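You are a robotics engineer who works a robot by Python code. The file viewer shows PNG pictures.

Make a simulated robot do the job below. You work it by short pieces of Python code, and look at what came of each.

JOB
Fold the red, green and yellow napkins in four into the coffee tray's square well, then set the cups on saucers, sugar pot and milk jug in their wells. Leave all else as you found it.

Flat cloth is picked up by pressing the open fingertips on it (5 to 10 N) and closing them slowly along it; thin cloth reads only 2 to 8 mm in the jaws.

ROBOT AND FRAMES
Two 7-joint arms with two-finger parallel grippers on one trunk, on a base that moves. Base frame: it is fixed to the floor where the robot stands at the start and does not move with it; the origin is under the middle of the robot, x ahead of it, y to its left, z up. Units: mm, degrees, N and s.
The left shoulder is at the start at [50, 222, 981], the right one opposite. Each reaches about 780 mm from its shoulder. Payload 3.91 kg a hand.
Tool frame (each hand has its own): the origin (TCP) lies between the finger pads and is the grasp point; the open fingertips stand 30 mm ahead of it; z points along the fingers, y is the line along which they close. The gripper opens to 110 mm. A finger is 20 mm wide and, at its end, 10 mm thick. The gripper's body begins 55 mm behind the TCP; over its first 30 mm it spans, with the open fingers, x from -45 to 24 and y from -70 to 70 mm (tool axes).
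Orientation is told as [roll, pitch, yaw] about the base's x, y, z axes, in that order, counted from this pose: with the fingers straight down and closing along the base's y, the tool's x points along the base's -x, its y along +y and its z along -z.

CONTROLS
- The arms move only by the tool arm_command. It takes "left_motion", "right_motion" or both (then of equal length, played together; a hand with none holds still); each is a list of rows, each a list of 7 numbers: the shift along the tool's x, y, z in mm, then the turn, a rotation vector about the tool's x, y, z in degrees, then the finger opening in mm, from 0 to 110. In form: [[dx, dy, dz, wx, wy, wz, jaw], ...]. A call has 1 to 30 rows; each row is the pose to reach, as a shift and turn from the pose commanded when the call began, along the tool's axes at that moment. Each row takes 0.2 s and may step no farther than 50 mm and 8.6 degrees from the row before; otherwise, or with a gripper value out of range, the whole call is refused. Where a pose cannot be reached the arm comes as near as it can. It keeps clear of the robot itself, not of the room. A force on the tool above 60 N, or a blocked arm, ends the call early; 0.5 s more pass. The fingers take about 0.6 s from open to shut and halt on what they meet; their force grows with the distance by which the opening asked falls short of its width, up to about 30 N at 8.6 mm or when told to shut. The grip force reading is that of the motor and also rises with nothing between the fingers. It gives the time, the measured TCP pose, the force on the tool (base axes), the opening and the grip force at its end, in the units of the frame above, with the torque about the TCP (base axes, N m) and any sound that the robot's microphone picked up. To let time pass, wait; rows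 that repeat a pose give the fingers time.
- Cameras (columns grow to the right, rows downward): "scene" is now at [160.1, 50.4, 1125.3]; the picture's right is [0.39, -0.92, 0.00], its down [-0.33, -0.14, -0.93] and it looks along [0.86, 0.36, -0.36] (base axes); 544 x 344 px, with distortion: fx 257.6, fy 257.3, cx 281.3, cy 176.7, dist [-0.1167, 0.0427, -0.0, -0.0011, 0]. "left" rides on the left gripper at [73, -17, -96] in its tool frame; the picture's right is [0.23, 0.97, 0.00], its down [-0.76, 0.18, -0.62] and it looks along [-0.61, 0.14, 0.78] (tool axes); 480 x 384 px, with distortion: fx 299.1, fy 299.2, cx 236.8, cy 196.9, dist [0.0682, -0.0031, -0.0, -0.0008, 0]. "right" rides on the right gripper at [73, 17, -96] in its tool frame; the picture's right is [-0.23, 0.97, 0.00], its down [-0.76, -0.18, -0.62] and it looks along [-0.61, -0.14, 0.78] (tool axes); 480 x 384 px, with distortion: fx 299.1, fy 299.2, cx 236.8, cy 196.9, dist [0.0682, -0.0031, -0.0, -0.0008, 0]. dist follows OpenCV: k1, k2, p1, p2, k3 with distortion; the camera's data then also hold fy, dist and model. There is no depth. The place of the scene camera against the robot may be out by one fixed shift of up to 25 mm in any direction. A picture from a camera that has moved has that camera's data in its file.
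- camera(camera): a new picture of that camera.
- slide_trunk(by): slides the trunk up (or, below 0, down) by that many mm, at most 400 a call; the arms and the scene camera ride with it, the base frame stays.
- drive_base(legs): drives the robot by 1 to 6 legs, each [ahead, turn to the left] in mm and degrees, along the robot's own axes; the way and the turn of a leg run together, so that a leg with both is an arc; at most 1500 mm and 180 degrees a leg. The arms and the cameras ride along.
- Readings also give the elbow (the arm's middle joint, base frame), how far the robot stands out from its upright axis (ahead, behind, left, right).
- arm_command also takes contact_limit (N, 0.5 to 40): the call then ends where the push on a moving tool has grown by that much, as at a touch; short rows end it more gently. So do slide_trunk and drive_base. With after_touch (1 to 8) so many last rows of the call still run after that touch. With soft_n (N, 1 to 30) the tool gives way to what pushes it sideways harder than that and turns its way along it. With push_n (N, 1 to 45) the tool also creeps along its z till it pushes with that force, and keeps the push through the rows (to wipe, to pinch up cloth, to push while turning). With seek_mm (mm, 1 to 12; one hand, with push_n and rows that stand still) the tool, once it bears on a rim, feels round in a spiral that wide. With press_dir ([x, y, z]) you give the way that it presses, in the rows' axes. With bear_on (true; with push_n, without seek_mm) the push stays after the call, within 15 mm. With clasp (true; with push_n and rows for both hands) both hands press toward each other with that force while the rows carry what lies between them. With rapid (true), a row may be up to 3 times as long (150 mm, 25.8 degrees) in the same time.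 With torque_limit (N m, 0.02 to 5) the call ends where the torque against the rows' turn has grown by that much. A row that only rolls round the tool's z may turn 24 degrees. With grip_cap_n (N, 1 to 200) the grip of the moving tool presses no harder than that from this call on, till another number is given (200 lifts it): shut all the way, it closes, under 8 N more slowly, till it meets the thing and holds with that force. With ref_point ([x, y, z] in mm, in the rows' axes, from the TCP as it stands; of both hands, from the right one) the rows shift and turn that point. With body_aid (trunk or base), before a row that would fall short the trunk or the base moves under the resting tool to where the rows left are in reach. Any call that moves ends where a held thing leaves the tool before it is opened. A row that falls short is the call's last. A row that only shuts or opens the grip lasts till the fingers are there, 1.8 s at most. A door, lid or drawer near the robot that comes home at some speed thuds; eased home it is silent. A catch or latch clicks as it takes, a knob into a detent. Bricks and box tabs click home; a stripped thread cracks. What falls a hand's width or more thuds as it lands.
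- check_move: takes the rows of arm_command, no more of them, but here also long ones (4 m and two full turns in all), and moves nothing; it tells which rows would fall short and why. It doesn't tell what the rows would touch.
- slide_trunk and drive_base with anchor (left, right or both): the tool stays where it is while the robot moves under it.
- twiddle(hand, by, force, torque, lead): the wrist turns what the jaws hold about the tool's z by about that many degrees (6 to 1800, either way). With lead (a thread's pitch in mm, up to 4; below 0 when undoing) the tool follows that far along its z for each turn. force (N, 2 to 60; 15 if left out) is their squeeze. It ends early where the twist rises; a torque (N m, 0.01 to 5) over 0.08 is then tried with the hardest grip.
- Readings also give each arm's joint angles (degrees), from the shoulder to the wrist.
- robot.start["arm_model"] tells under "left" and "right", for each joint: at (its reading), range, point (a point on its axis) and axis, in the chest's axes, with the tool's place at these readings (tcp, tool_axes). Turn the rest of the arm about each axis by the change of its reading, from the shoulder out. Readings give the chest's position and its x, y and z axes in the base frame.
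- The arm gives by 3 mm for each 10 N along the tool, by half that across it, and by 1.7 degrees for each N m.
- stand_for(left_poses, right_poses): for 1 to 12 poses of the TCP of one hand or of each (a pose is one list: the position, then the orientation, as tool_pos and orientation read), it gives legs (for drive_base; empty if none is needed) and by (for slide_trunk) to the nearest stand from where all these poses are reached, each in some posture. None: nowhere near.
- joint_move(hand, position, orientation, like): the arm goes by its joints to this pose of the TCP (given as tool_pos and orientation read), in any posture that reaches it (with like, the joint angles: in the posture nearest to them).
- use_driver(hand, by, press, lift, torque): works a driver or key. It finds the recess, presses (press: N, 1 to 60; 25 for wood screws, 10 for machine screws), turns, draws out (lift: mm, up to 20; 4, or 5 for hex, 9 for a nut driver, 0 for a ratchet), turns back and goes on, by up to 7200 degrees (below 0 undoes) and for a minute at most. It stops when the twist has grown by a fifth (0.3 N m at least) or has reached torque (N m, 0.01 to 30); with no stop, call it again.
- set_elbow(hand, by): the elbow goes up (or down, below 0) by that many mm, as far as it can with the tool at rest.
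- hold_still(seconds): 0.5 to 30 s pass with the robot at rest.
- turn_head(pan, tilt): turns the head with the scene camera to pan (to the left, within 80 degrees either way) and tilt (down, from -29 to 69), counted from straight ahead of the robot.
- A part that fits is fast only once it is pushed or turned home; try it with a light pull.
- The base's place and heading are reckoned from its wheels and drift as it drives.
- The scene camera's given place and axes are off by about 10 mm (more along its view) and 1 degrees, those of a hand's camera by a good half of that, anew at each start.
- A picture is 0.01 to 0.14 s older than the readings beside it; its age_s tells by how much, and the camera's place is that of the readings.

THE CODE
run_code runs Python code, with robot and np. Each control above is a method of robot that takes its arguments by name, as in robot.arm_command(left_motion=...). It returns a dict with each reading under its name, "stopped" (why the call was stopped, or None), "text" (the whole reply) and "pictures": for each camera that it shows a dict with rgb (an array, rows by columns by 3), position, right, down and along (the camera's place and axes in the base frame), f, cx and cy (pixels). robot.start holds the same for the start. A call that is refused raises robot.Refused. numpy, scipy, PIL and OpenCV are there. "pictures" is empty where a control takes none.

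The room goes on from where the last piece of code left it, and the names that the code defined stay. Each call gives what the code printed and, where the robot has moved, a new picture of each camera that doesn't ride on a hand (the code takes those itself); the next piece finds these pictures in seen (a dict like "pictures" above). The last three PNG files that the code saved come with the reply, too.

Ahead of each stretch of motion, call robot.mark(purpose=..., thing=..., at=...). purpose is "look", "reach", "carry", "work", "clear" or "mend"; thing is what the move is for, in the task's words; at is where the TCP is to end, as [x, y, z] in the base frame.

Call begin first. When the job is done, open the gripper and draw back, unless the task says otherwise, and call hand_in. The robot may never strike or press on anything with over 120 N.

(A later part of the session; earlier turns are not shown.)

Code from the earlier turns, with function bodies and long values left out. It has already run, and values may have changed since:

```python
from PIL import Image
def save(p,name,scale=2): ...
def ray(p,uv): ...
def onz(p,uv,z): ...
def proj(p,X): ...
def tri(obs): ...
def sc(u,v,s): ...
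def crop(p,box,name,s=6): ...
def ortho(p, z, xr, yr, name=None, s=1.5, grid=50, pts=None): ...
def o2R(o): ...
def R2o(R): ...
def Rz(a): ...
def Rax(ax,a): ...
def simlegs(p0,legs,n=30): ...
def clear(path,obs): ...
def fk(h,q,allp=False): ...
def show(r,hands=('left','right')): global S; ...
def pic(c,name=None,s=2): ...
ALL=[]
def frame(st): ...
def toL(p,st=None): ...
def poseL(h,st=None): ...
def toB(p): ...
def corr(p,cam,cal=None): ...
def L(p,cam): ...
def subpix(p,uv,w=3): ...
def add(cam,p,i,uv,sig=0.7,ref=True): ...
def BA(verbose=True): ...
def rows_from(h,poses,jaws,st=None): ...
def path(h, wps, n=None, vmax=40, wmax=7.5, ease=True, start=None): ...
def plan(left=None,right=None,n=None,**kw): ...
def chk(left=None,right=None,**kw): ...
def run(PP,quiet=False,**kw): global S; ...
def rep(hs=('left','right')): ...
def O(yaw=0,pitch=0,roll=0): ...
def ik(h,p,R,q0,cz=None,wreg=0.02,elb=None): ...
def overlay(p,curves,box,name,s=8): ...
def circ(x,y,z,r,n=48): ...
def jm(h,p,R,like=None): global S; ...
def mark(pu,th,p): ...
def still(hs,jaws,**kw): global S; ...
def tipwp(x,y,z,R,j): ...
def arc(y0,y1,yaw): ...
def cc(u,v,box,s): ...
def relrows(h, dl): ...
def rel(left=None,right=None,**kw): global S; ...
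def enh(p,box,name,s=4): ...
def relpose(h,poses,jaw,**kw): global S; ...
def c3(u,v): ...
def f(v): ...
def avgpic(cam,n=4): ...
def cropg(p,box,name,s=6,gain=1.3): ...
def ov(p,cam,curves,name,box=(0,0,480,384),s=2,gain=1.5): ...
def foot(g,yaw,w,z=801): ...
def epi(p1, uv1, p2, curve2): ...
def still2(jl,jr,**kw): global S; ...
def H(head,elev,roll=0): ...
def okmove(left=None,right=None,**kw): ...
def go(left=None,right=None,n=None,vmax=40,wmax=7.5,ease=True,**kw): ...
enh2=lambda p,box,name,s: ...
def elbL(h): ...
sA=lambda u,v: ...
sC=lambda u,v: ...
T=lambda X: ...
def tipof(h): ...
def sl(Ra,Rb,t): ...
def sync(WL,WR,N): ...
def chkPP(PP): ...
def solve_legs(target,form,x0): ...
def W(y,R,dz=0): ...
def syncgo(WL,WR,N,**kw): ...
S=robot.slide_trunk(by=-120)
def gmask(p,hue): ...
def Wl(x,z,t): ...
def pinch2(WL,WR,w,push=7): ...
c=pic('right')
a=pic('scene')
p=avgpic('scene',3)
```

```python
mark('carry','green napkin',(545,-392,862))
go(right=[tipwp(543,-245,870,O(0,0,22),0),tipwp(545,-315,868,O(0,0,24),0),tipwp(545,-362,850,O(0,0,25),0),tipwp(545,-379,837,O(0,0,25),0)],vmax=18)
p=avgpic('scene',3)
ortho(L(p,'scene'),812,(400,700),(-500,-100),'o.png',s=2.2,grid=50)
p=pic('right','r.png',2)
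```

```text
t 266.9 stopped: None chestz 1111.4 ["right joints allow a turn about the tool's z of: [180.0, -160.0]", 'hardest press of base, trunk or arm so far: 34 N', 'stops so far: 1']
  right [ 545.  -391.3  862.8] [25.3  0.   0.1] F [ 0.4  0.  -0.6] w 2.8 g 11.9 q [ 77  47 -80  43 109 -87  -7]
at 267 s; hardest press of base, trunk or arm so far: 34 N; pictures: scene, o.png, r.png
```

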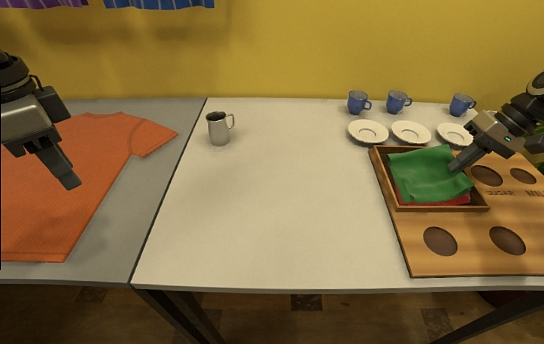

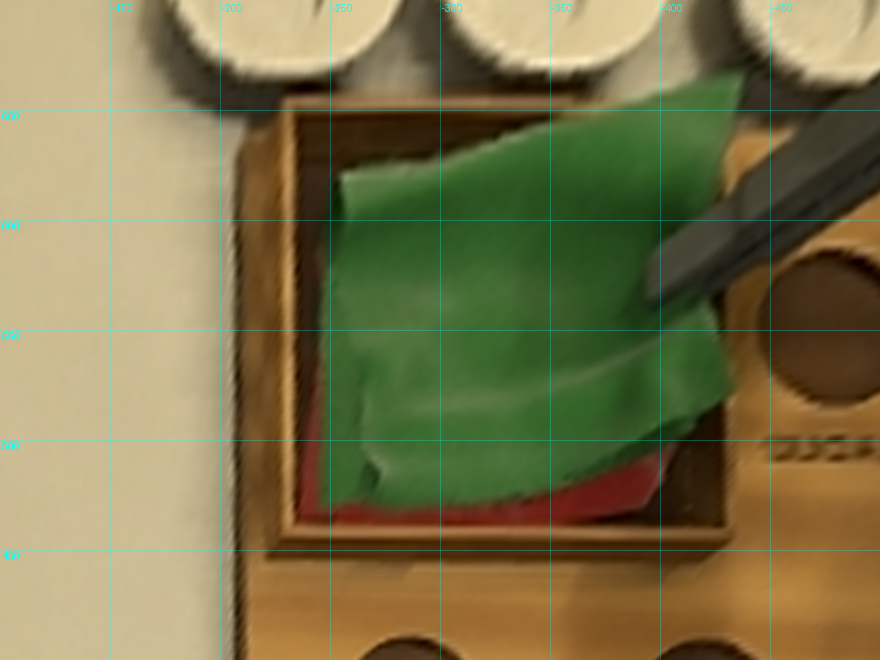

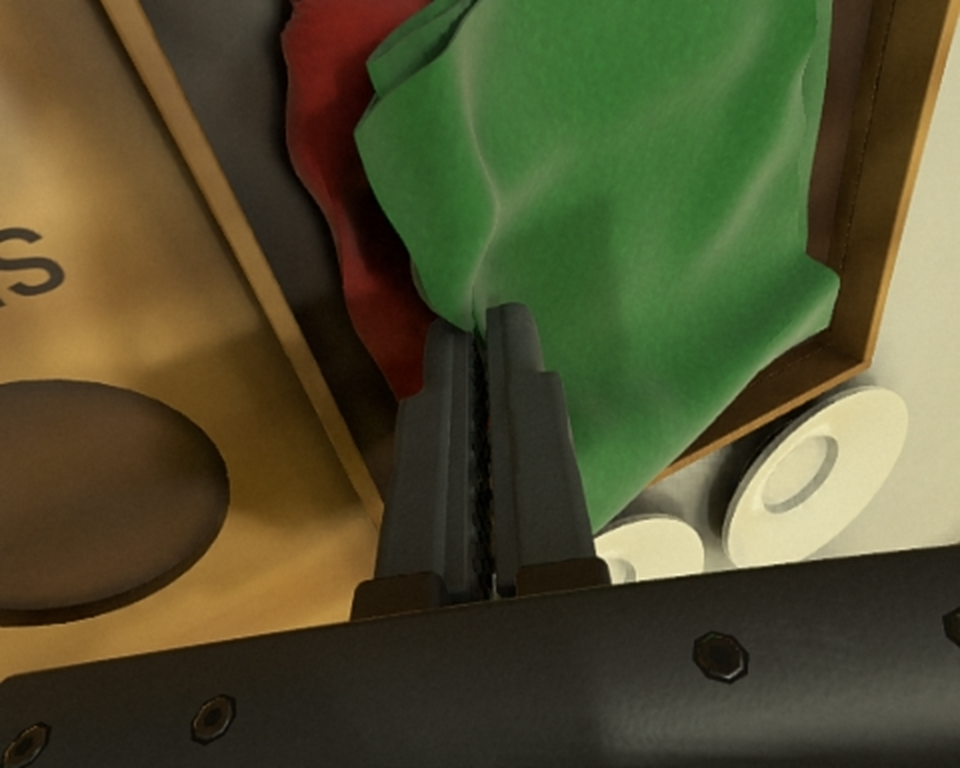

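```python
go(right=[tipwp(542,-380,828,O(0,0,25),0)],vmax=10)
mark('clear','green napkin',(542,-405,930))
go(right=[tipwp(542,-380,828,O(0,0,25),24)],n=1,hold=1,quiet=True)
go(right=[tipwp(542,-393,860,O(0,0,23),28),tipwp(542,-400,900,O(0,0,15),30)],vmax=22)
p=avgpic('scene',3)
ortho(L(p,'scene'),816,(400,700),(-500,-100),'o.png',s=2.2,grid=50)
p=pic('right','r.png',2)
```

```text
t 267.4 stopped: None chestz 1111.4 ["right joints allow a turn about the tool's z of: [180.0, -160.0]", 'hardest press of base, trunk or arm so far: 34 N', 'stops so far: 1']
  right [ 542.2 -393.5  855.6] [25.2 -0.1  0.1] F [-0.6 -0.9 -0.9] w 2.8 g 11.4 q [ 76  48 -80  43 109 -86  -8]
t 269.4 stopped: None chestz 1112.4 ["right joints allow a turn about the tool's z of: [170.0, -170.0]", 'hardest press of base, trunk or arm so far: 34 N', 'stops so far: 1']
  right [ 541.6 -408.2  929.2] [14.9  0.1 -0.5] F [-0.2 -0.1 -2.2] w 30.8 g 0.1 q [ 87  51 -84  51 101 -92   2]
at 269 s; hardest press of base, trunk or arm so far: 34 N; pictures: scene, o.png, r.png
```

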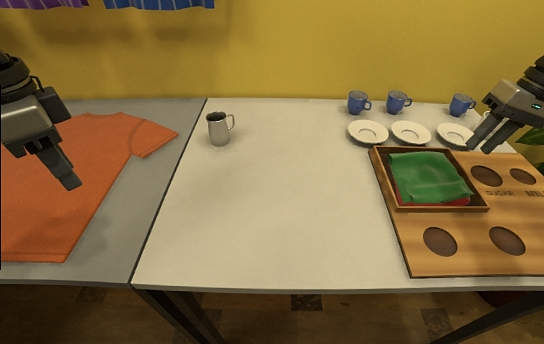

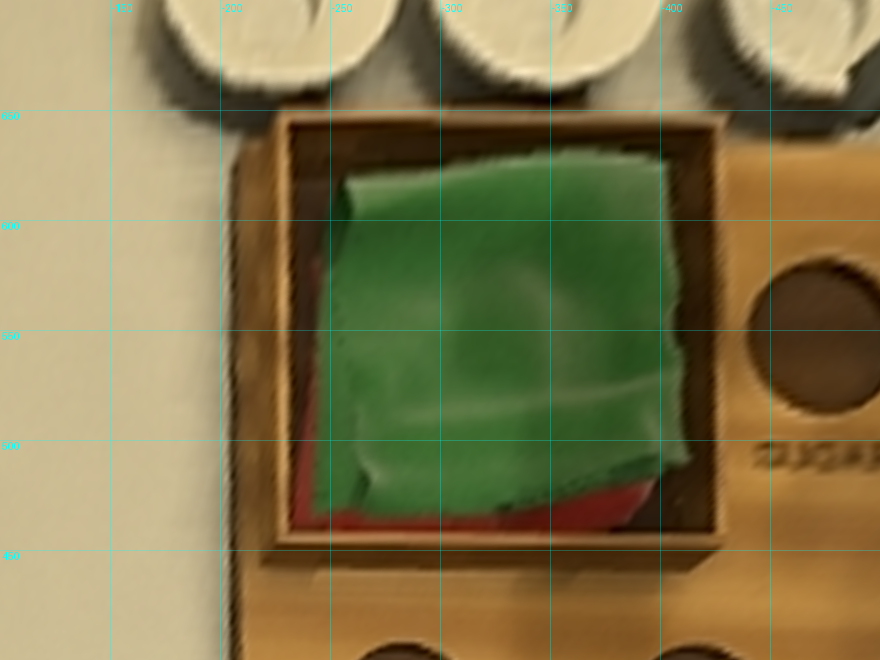

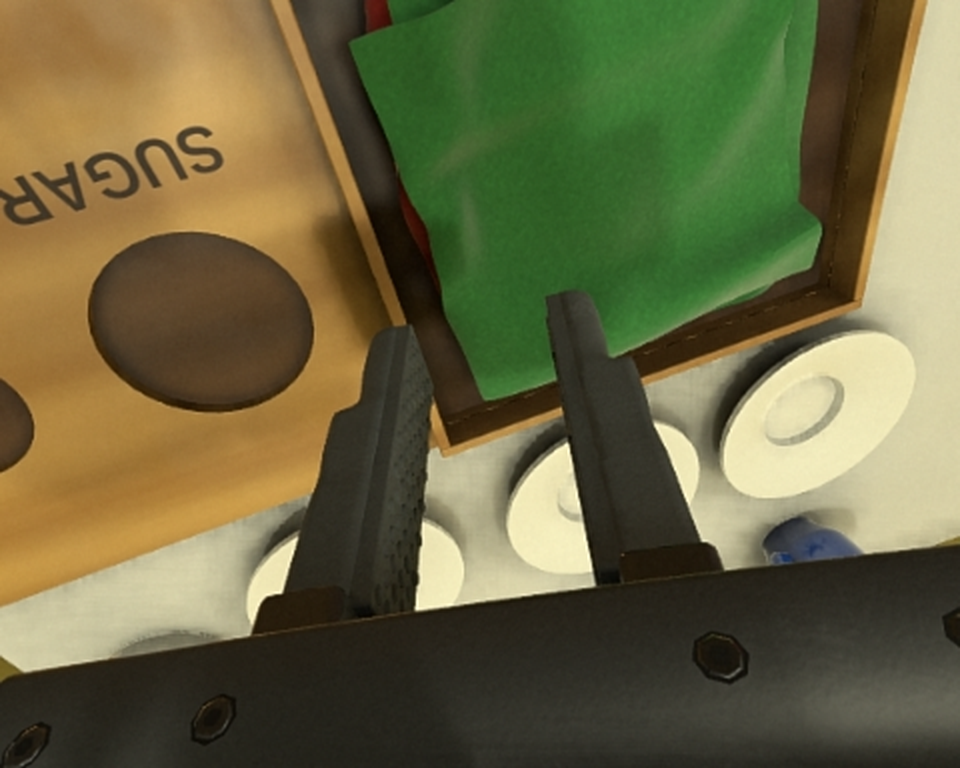

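```python
save(ALL[79][1],'a.png',2)
save(ALL[83][1],'b.png',2)
save(ALL[85][1],'c.png',2)
```

```text
at 269 s; hardest press of base, trunk or arm so far: 34 N; pictures: a.png, b.png, c.png
```

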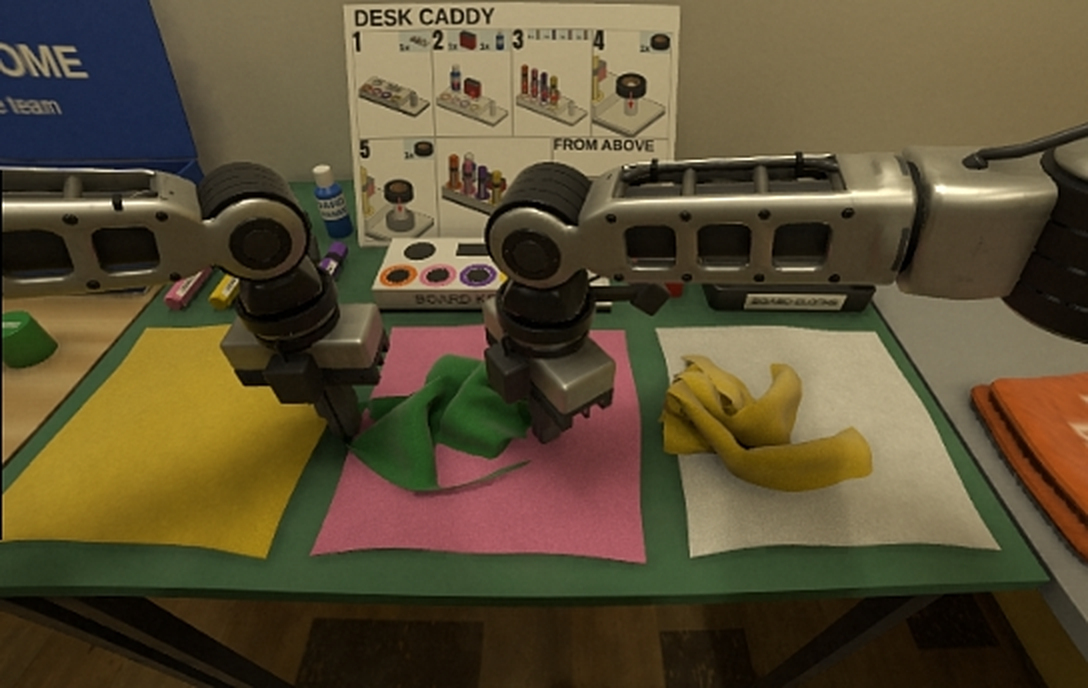

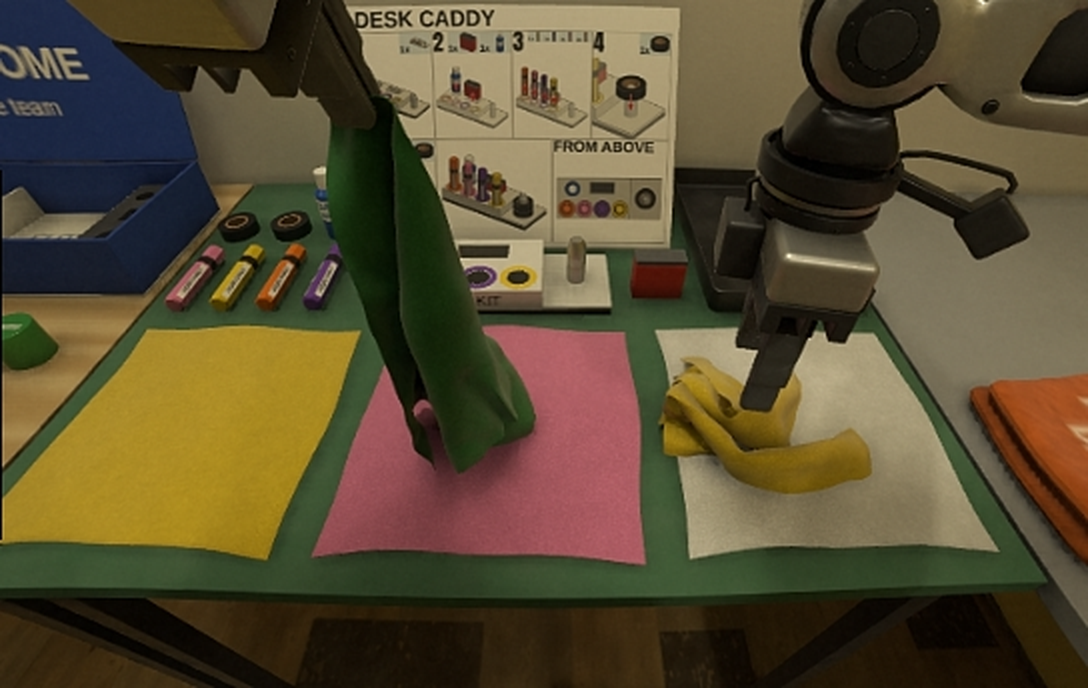

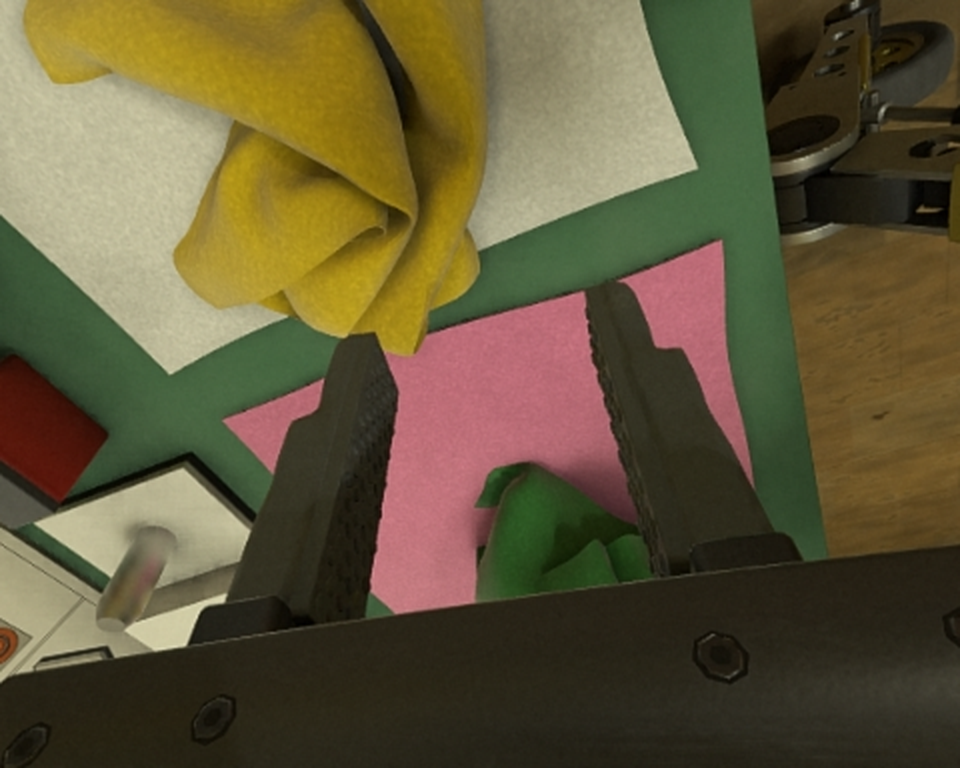

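```python
p=dict(ALL[59][1]);p['rgb']=np.mean([ALL[i][1]['rgb'] for i in (56,57,58,59)],0).round().astype('u1')
save(p,'a.png',2)
q=dict(ALL[67][1]);q['rgb']=np.mean([ALL[i][1]['rgb'] for i in (64,65,66,67)],0).round().astype('u1')
save(q,'b.png',2)
q2=dict(ALL[71][1]);q2['rgb']=np.mean([ALL[i][1]['rgb'] for i in (70,71)],0).round().astype('u1')
save(q2,'c.png',2)
```

```text
at 269 s; hardest press of base, trunk or arm so far: 34 N; pictures: a.png, b.png, c.png
```

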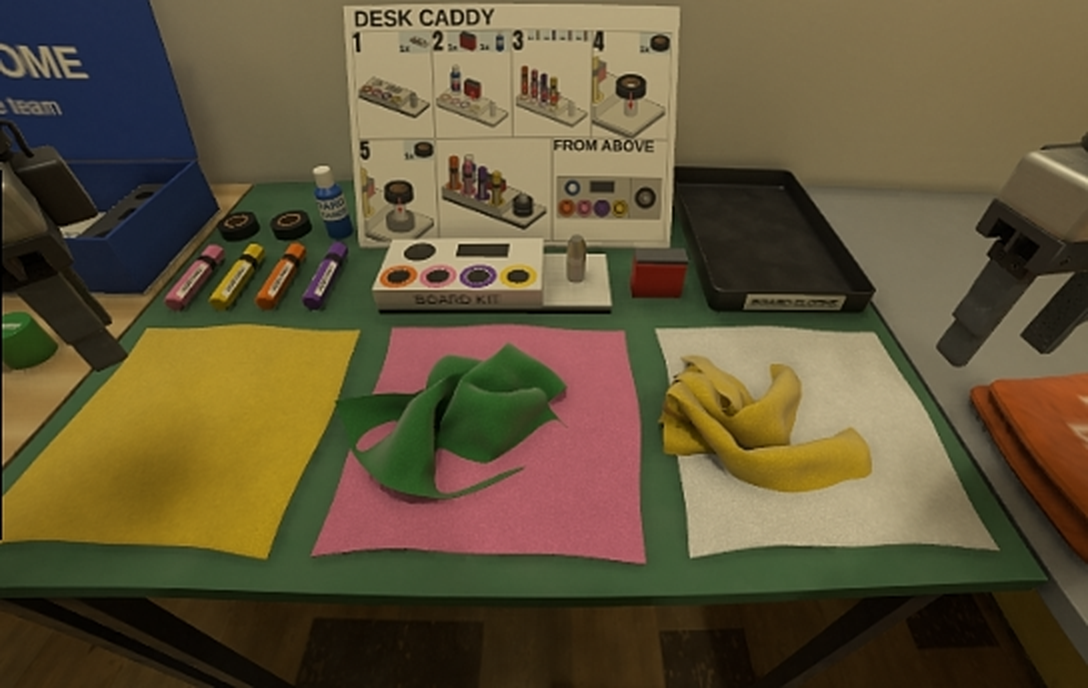

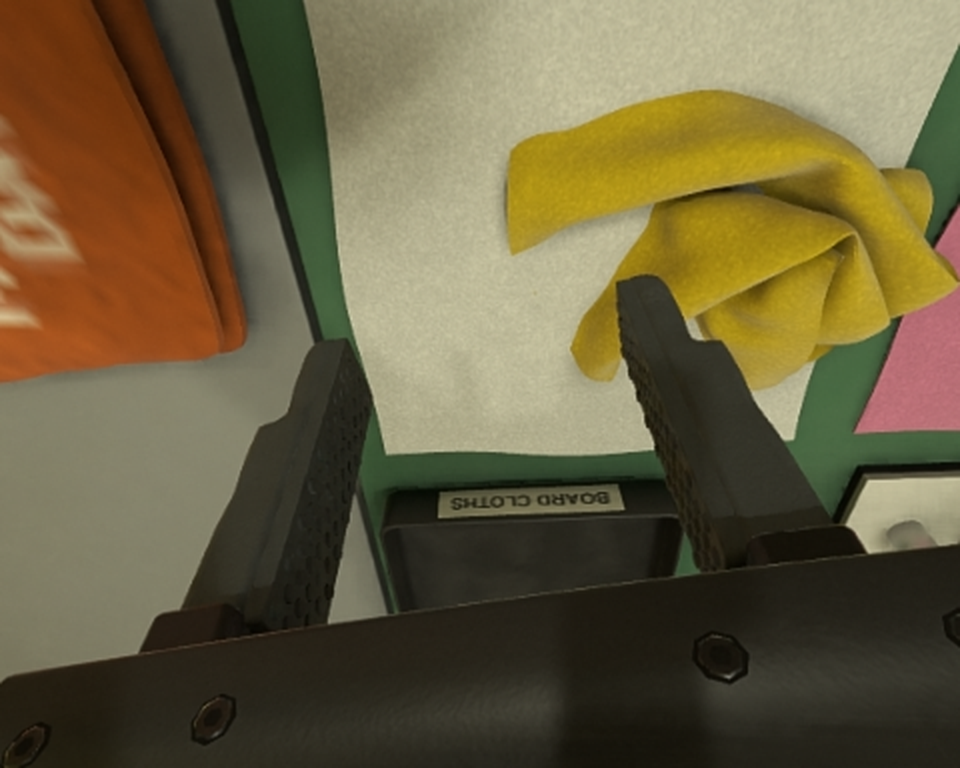

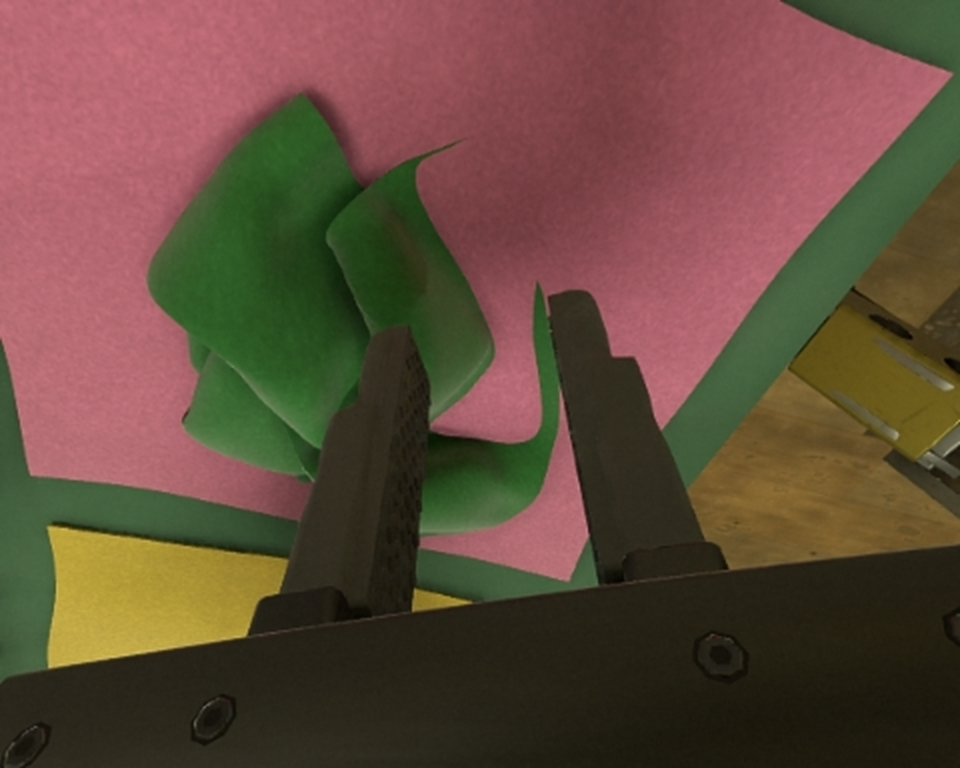

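```python
print(S['robot x, y, heading'],S['chest position'],S['text'])
legs=solve_legs((-189,1080,98.6),lambda v:[(v[0],0),(-100,v[1]),(v[2],0)],[-50,88,650])
chk(right=[(np.array([420,-310,985.]),O(60),50)])
```

```text
[-1.3, 488.8, 10.5] [-1.3, 492.3, 1112.4] clock: 269.4
left_tool_pos: [333.5, 880.1, 980.5]
left_orientation: [-0.1, 0.3, -34.4]
left_contact_force: [-1.3, -0.6, 0.2]
left_ft_torque: [0.22, 0.11, 0.1]
left_grip_width: 40.6
left_grasp_force: 0.1
left_joint angles: [85.9, 68.5, -73.8, 110.0, 92.9, -102.4, -3.2]
left_elbow: [83.0, 1008.0, 1109.0]
right_tool_pos: [605.6, 189.6, 929.2]
right_orientation: [14.9, 0.1, 10.0]
right_contact_force: [-0.2, -0.1, -2.2]
right_ft_torque: [0.01, -0.06, -0.08]
right_grip_width: 30.8
right_grasp_force: 0.1
right_joint angles: [87.3, 50.7, -84.2, 51.4, 101.3, -91.6, 1.5]
right_elbow: [328.0, 106.0, 1105.0]
right joints allow a turn about the tool's z of: [170.0, -170.0]
trunk travel left (down, up): [-354.0, 128.0]
robot x, y, heading: [-1.3, 488.8, 10.5]
stands out: [590.0, 290.0, 560.0, 500.0]
chest position: [-1.3, 492.3, 1112.4]
chest axes: [[0.9833, 0.1821, 0.0], [-0.1821, 0.9833, 0.0], [0.0, 0.0, 1.0]]
head pan, tilt: [-0.1, 45.1]
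hardest press of base, trunk or arm so far: 34 N
stops so far: 1
[[-34.3, 0.0], [-100.0, 88.1], [678.8, 0.0]] [263.4  55.6  59.1 580.3]
10 every row is in reach
at 269 s; hardest press of base, trunk or arm so far: 34 N; pictures: scene
```

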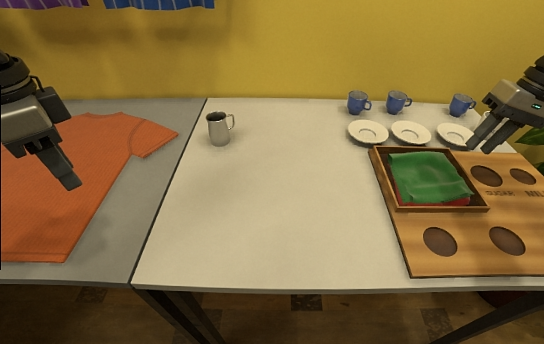

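```python
legs=solve_legs((-192,1085,97),lambda v:[(-75,0),(-100,v[0]),(v[1],v[2])],[88,650,0])
mark('clear','green napkin',(420,-310,985))
go(right=[(np.array([420,-310,985.]),O(60),50)])
```

```text
[[-75.0, 0.0], [-100.0, 82.6], [684.6, 3.9]] [293.7  57.   60.4 581.2]
t 271.9 stopped: None chestz 1113.7 ["right joints allow a turn about the tool's z of: [190.0, -150.0]", 'hardest press of base, trunk or arm so far: 34 N', 'stops so far: 1']
  right [ 420.1 -310.8  985.6] [ 0.3 -0.2 60.3] F [ 0.7  0.6 -0.5] w 49.8 g 0.0 q [  94   65  -83  106   95 -100  -19]
at 272 s; hardest press of base, trunk or arm so far: 34 N; pictures: scene
```

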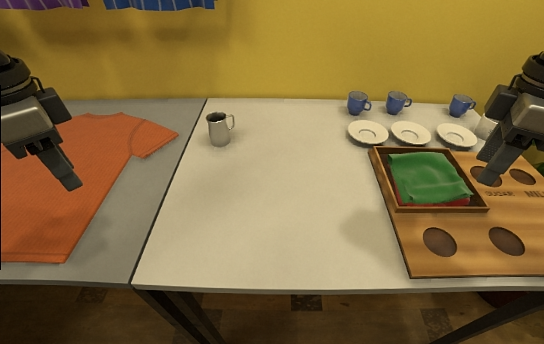

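```python
legs=solve_legs((-192,1085,98),lambda v:[(-50,0),(-100,v[0]),(v[1],v[2])],[88,650,0])
robot.mark(purpose='reach',thing='yellow napkin',at=[14.,1577.,840.])
S=robot.drive_base(legs=legs);rep();print(S['robot x, y, heading'])
ps=avgpic('scene',4);save(ps,'s.png',2)
pr=avgpic('right',3);save(pr,'r.png',2)
ortho(L(ps,'scene'),810,(300,650),(-420,-20),'o.png',s=2.2,grid=50)
```

```text
[[-50.0, 0.0], [-100.0, 86.2], [684.1, 1.3]] [272.5  56.2  59.6 580.5]
t 280.0 stopped: None chestz 1113.7 ['hardest press of base, trunk or arm so far: 34 N', 'stops so far: 1']
  left [399.8 320.3 980.5] [ -0.1   0.1 -44.9] F [-0.3  1.3  0.8] w 40.6 g 0.0 q [  86   69  -74  110   93 -102   -3]
  right [ 420.3 -310.4  985.4] [ 0.4 -0.2 60.1] F [-0.2  2.  -1.6] w 49.8 g 0.0 q [  94   65  -83  105   95 -100  -19]
[-162.2, 1079.9, 96.2]
at 280 s; hardest press of base, trunk or arm so far: 34 N; pictures: scene, s.png, r.png, o.png
```

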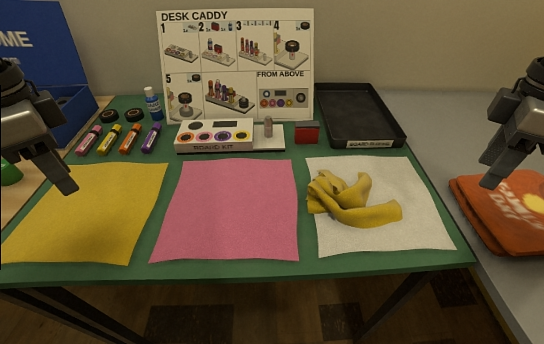

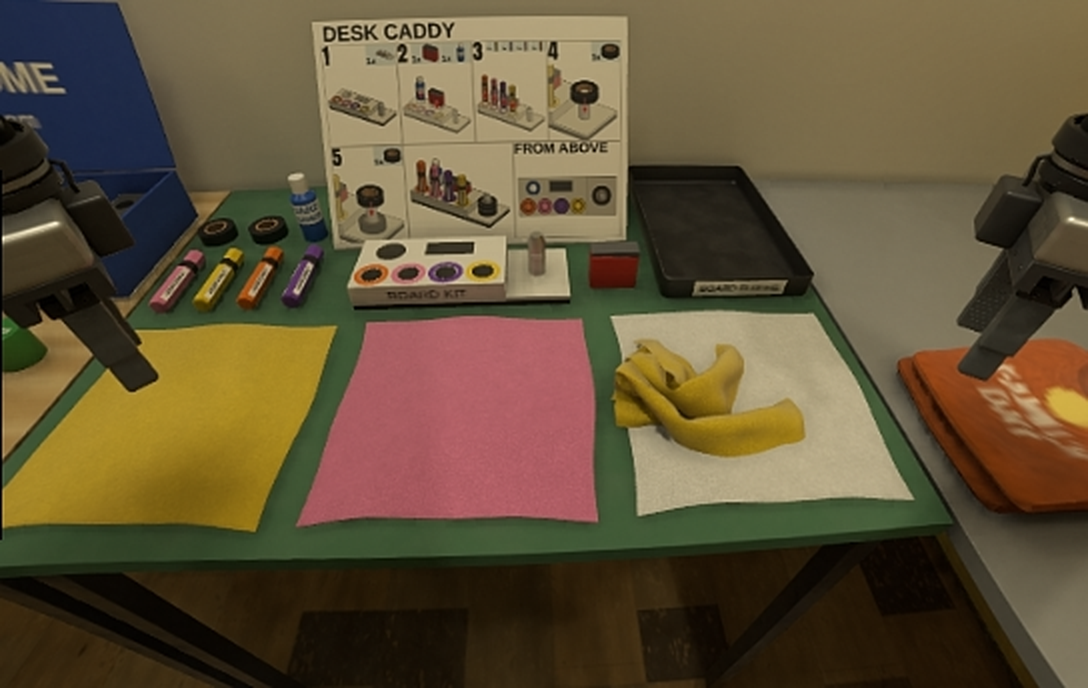

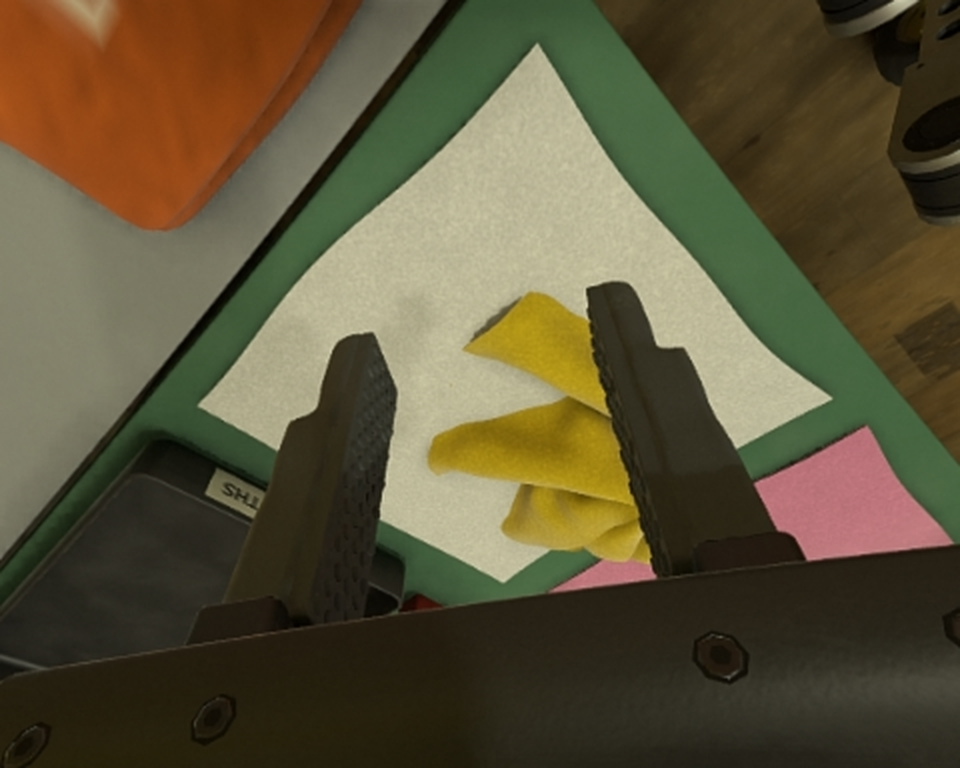

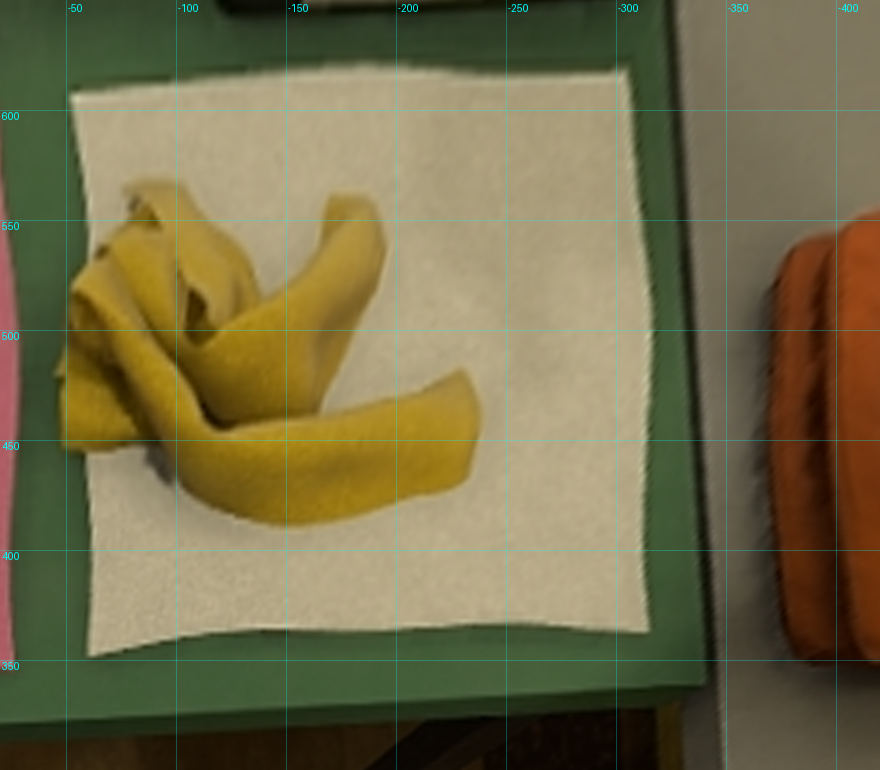

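```python
ps=avgpic('scene',8);pr=avgpic('right',6);pl=avgpic('left',4)
bs=(295,155,425,245);br=(195,125,335,295)
cropg(ps,bs,'a.png',8,1.3);cropg(pr,br,'b.png',6,1.3);save(pl,'c.png',2)
```

```text
at 280 s; hardest press of base, trunk or arm so far: 34 N; pictures: a.png, b.png, c.png
```

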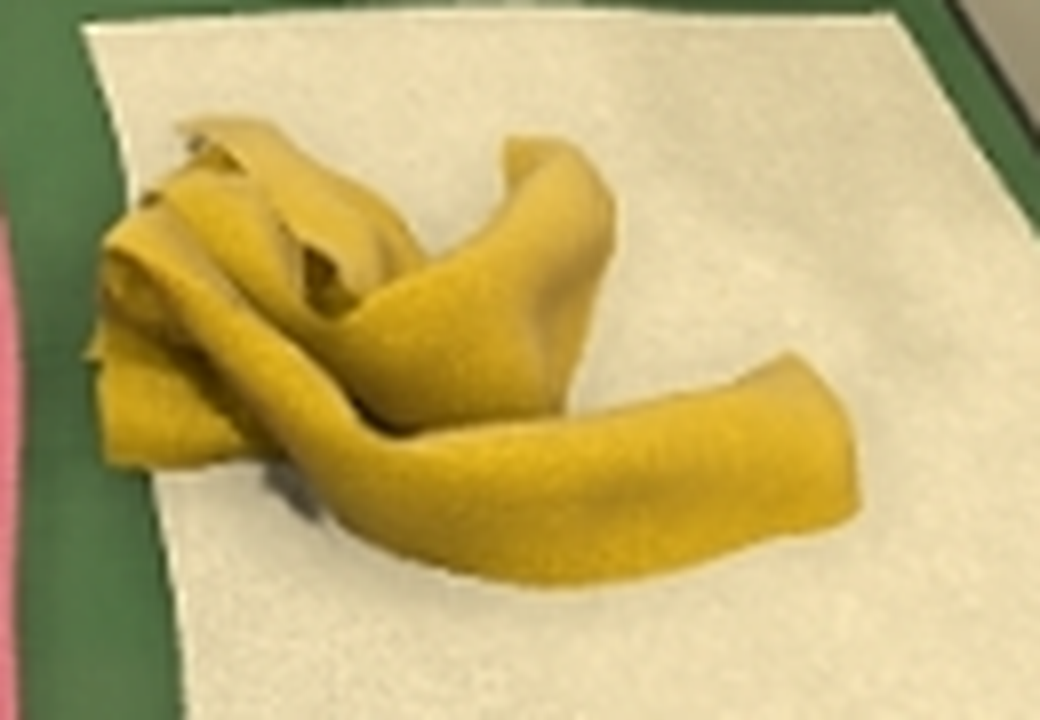

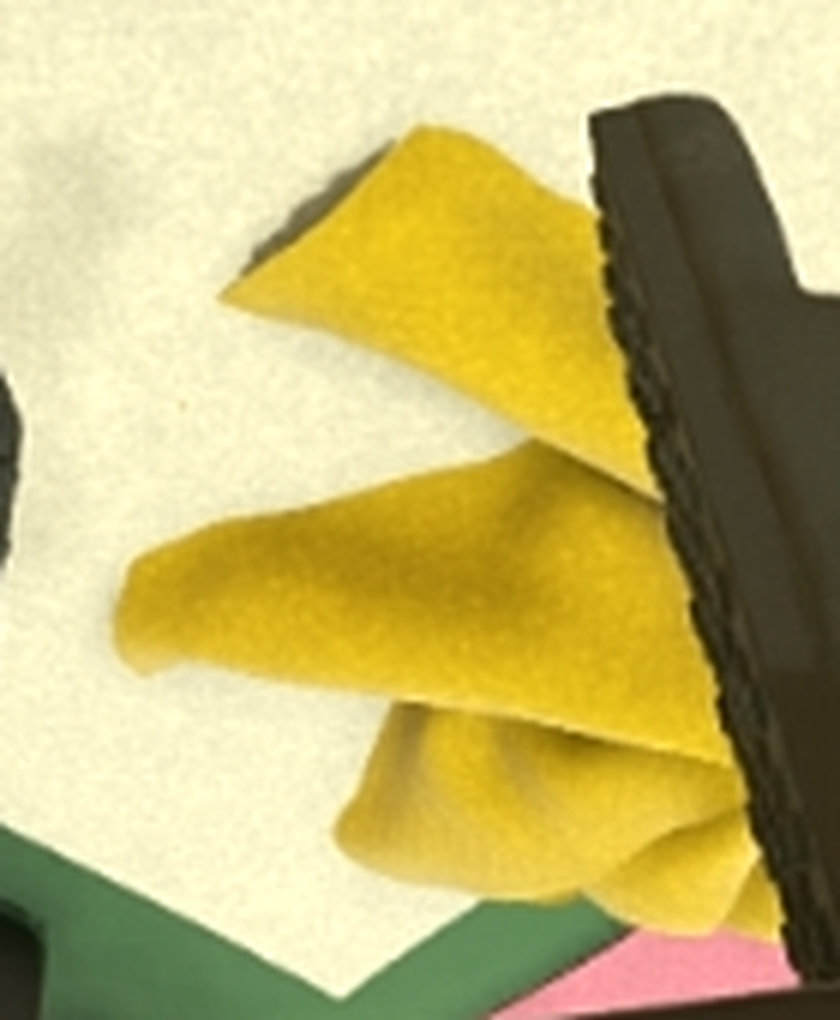

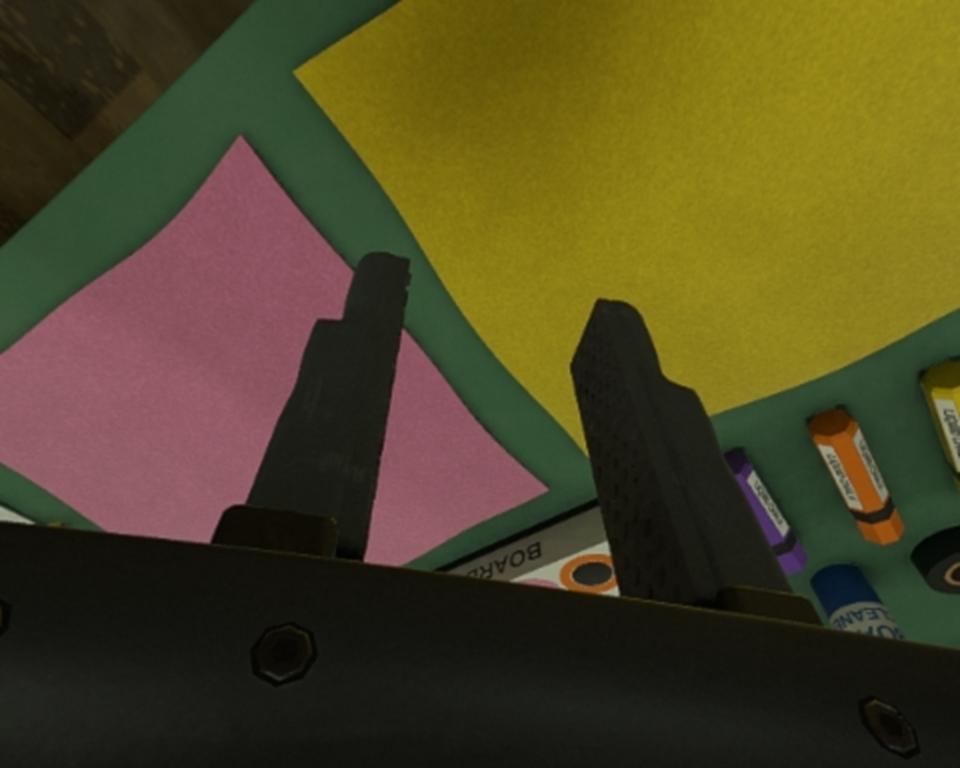

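```python
Ls,Lr=L(ps,'scene'),L(pr,'right')
print('tip',tri([(Ls,cc(792,350,bs,8)),(Lr,cc(219,297,br,6))]))
print('front',tri([(Ls,cc(860,512,bs,8)),(Lr,cc(425,127,br,6))]))
print('speck',onz(Lr,cc(182,405,br,6),805))
print('lobe2',tri([(Ls,cc(508,138,bs,8)),(Lr,cc(145,675,br,6))]),tri([(Ls,cc(615,215,bs,8)),(Lr,cc(130,562,br,6))]))
print('wc corner',tri([(Ls,cc(893,14,bs,8)),(Lr,sc(198,405,2))]),tri([(Ls,cc(80,25,bs,8)),(Lr,sc(506,583,2))]))
im=pr['rgb'].astype('f4');yl=(im[...,0]+im[...,1])/2-im[...,2]
y2=np.clip((yl-np.median(yl[60:120,240:290])+10)*6,0,255).astype('u1')
Image.fromarray(y2).resize((960,768),Image.LANCZOS).save('a.png')
```

```text
tip (array([ 496.4, -236.9,  798.7]), [3.1, 3.1])
front (array([ 444.9, -238.6,  798.4]), [4.3, 4.3])
speck [ 519.  -225.2  805. ]
lobe2 (array([ 576.8, -175.6,  799. ]), [3.3, 3.3]) (array([ 553. , -201.9,  796.5]), [6.7, 6.7])
wc corner (array([ 635.3, -314.1,  799.2]), [3.4, 3.4]) (array([624.3, -52.8, 799.1]), [3.2, 3.2])
at 280 s; hardest press of base, trunk or arm so far: 34 N; pictures: a.png
```

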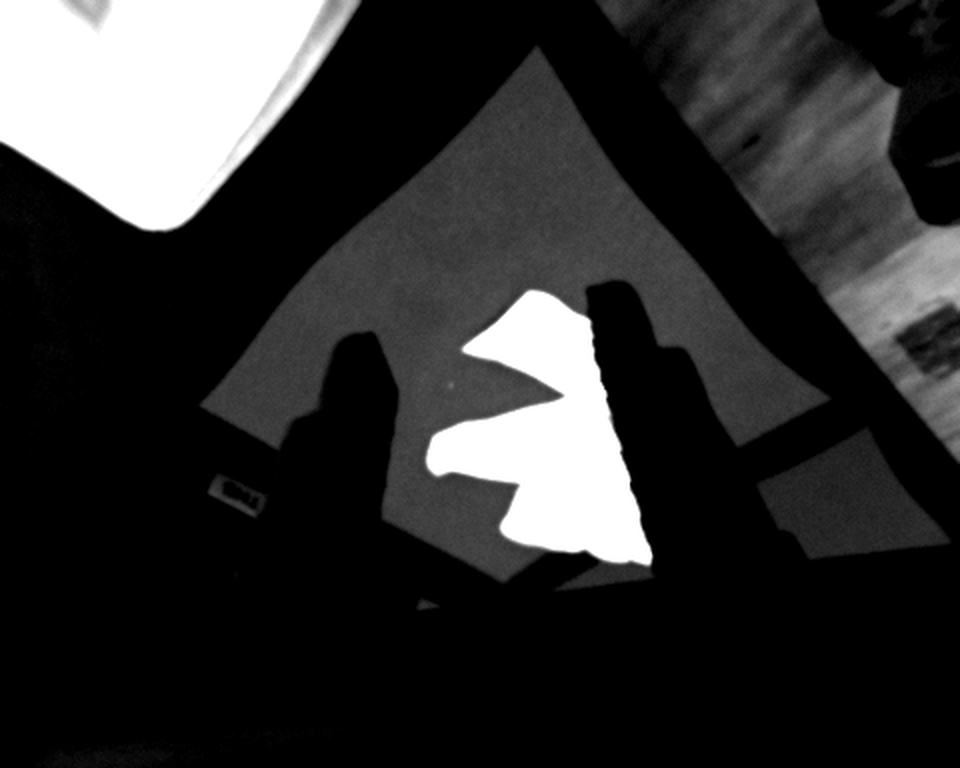

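```python
ortho(Lr,805,(400,620),(-300,-80),'a.png',s=3.5,grid=20)
ortho(Ls,805,(400,620),(-300,-80),'b.png',s=3.5,grid=20)
```

```text
at 280 s; hardest press of base, trunk or arm so far: 34 N; pictures: a.png, b.png
```

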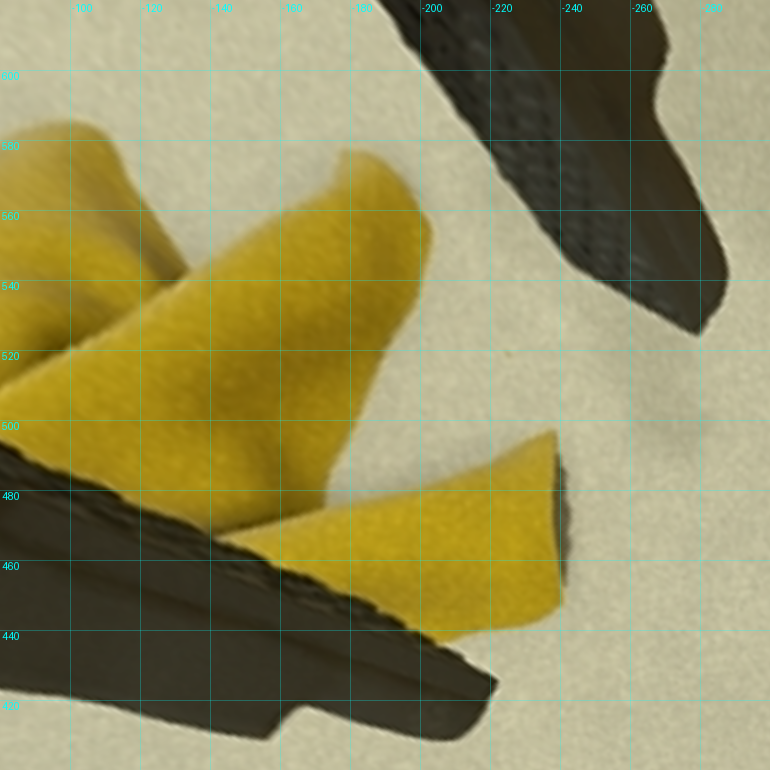

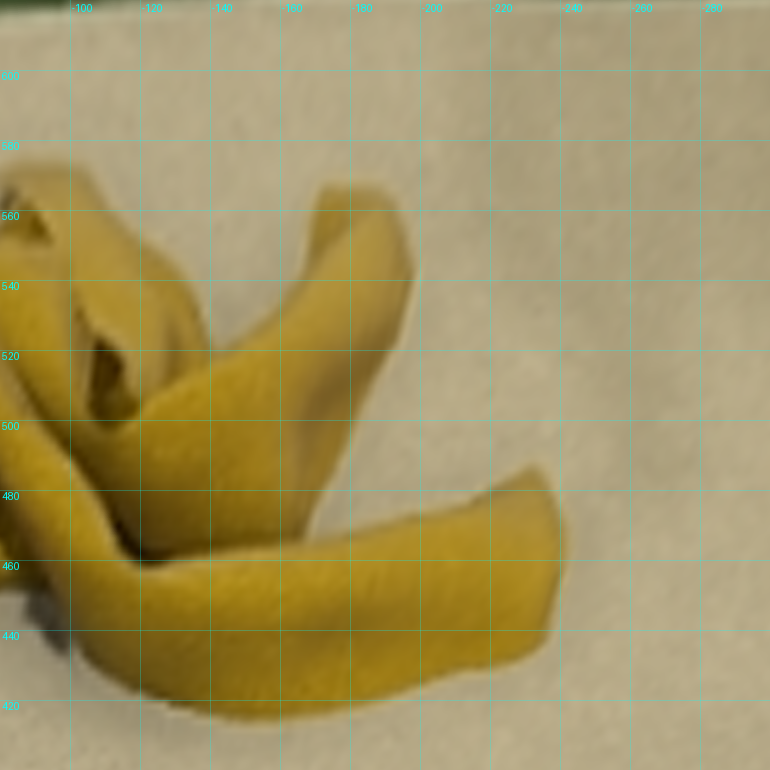

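```python
R=O(98)
mark('reach','yellow napkin',(464,-219,835))
pinch2(None,[tipwp(455,-240,880,O(85),38),tipwp(464,-219,830,R,36),tipwp(464,-219,807,R,36)],36)
print(tipof('right'))
mark('carry','yellow napkin',(460,-215,940))
go(right=[tipwp(462,-215,910,O(95),0)],vmax=20)
ps=avgpic('scene',4);save(ps,'s.png',2)
pr=avgpic('right',3);save(pr,'r.png',2)
```

```text
t 284.6 stopped: None chestz 1113.6 ["right joints allow a turn about the tool's z of: [220.0, -120.0]", 'hardest press of base, trunk or arm so far: 34 N', 'stops so far: 1']
  right [ 464.4 -219.   831.1] [ 0.  -0.1 98.1] F [1.4 1.3 6.8] w 8.7 g 23.3 q [ 78  46 -91  95  81 -81 -48]
[ 464.4 -218.9  801.1]
t 286.4 stopped: None chestz 1113.5 ["right joints allow a turn about the tool's z of: [210.0, -120.0]", 'hardest press of base, trunk or arm so far: 34 N', 'stops so far: 1']
  right [ 461.4 -215.2  937. ] [ 0.2  0.1 95. ] F [ 2.4  0.8 -2.1] w 8.4 g 22.5 q [ 88  47 -84  99  89 -94 -44]
at 287 s; hardest press of base, trunk or arm so far: 34 N; pictures: scene, s.png, r.png
```

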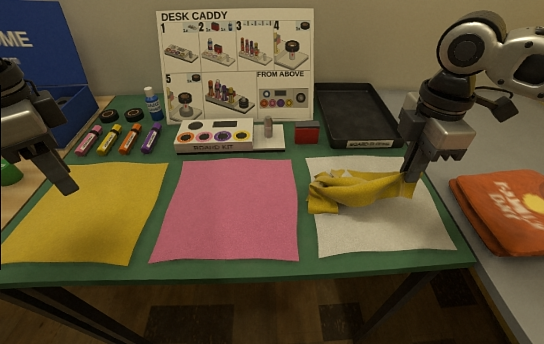

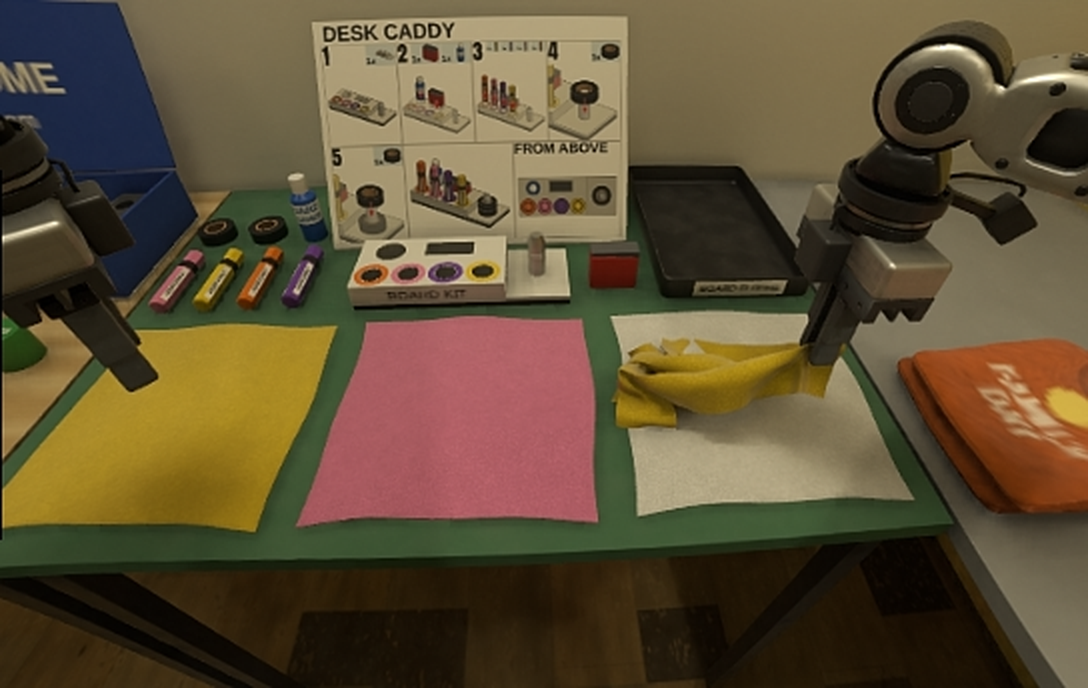

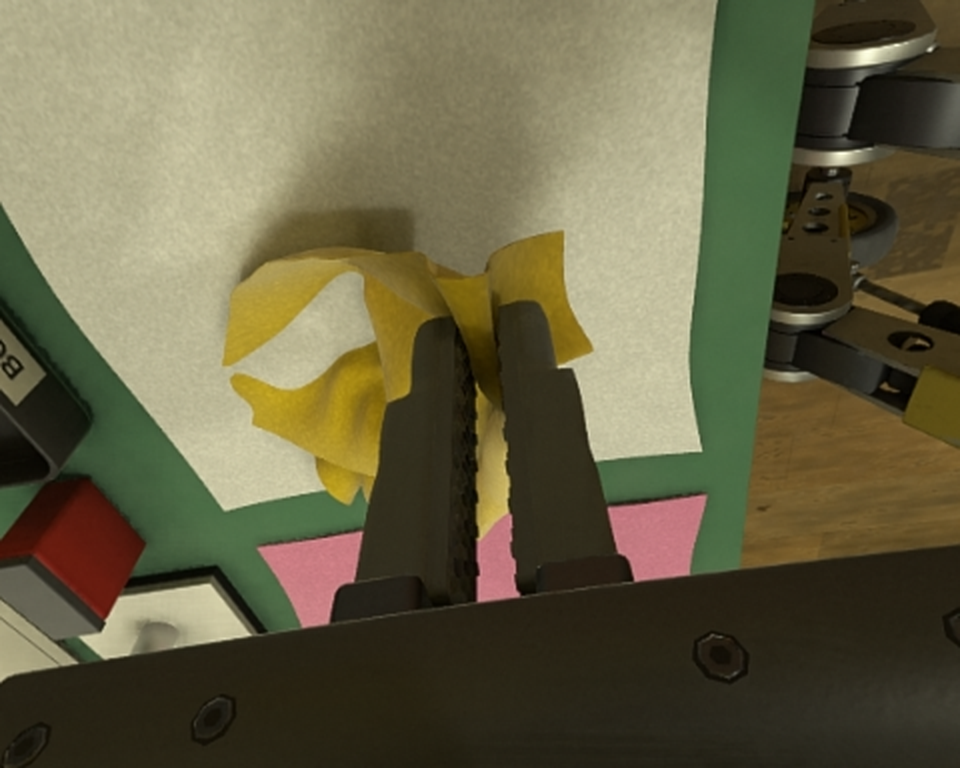

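```python
mark('carry','yellow napkin',(460,-150,1100))
go(right=[tipwp(460,-170,1000,O(95,0,15),0),tipwp(460,-130,1085,O(95,0,35),0)],vmax=30)
ps=avgpic('scene',4);save(ps,'s.png',2)
pr=avgpic('right',3);save(pr,'r.png',2)
pl=avgpic('left',2);save(pl,'l.png',2)
```

```text
t 288.7 stopped: None chestz 1116.1 ["right joints allow a turn about the tool's z of: [240.0, -130.0]", 'hardest press of base, trunk or arm so far: 34 N', 'stops so far: 1']
  right [ 460.  -146.8 1109.2] [ -3.8 -35.   96.1] F [ 3.3  0.9 -2.7] w 2.2 g 3.8 q [ 93  47 -66  92 117 -89 -44]
at 293 s; hardest press of base, trunk or arm so far: 34 N; pictures: scene, s.png, r.png, l.png
```

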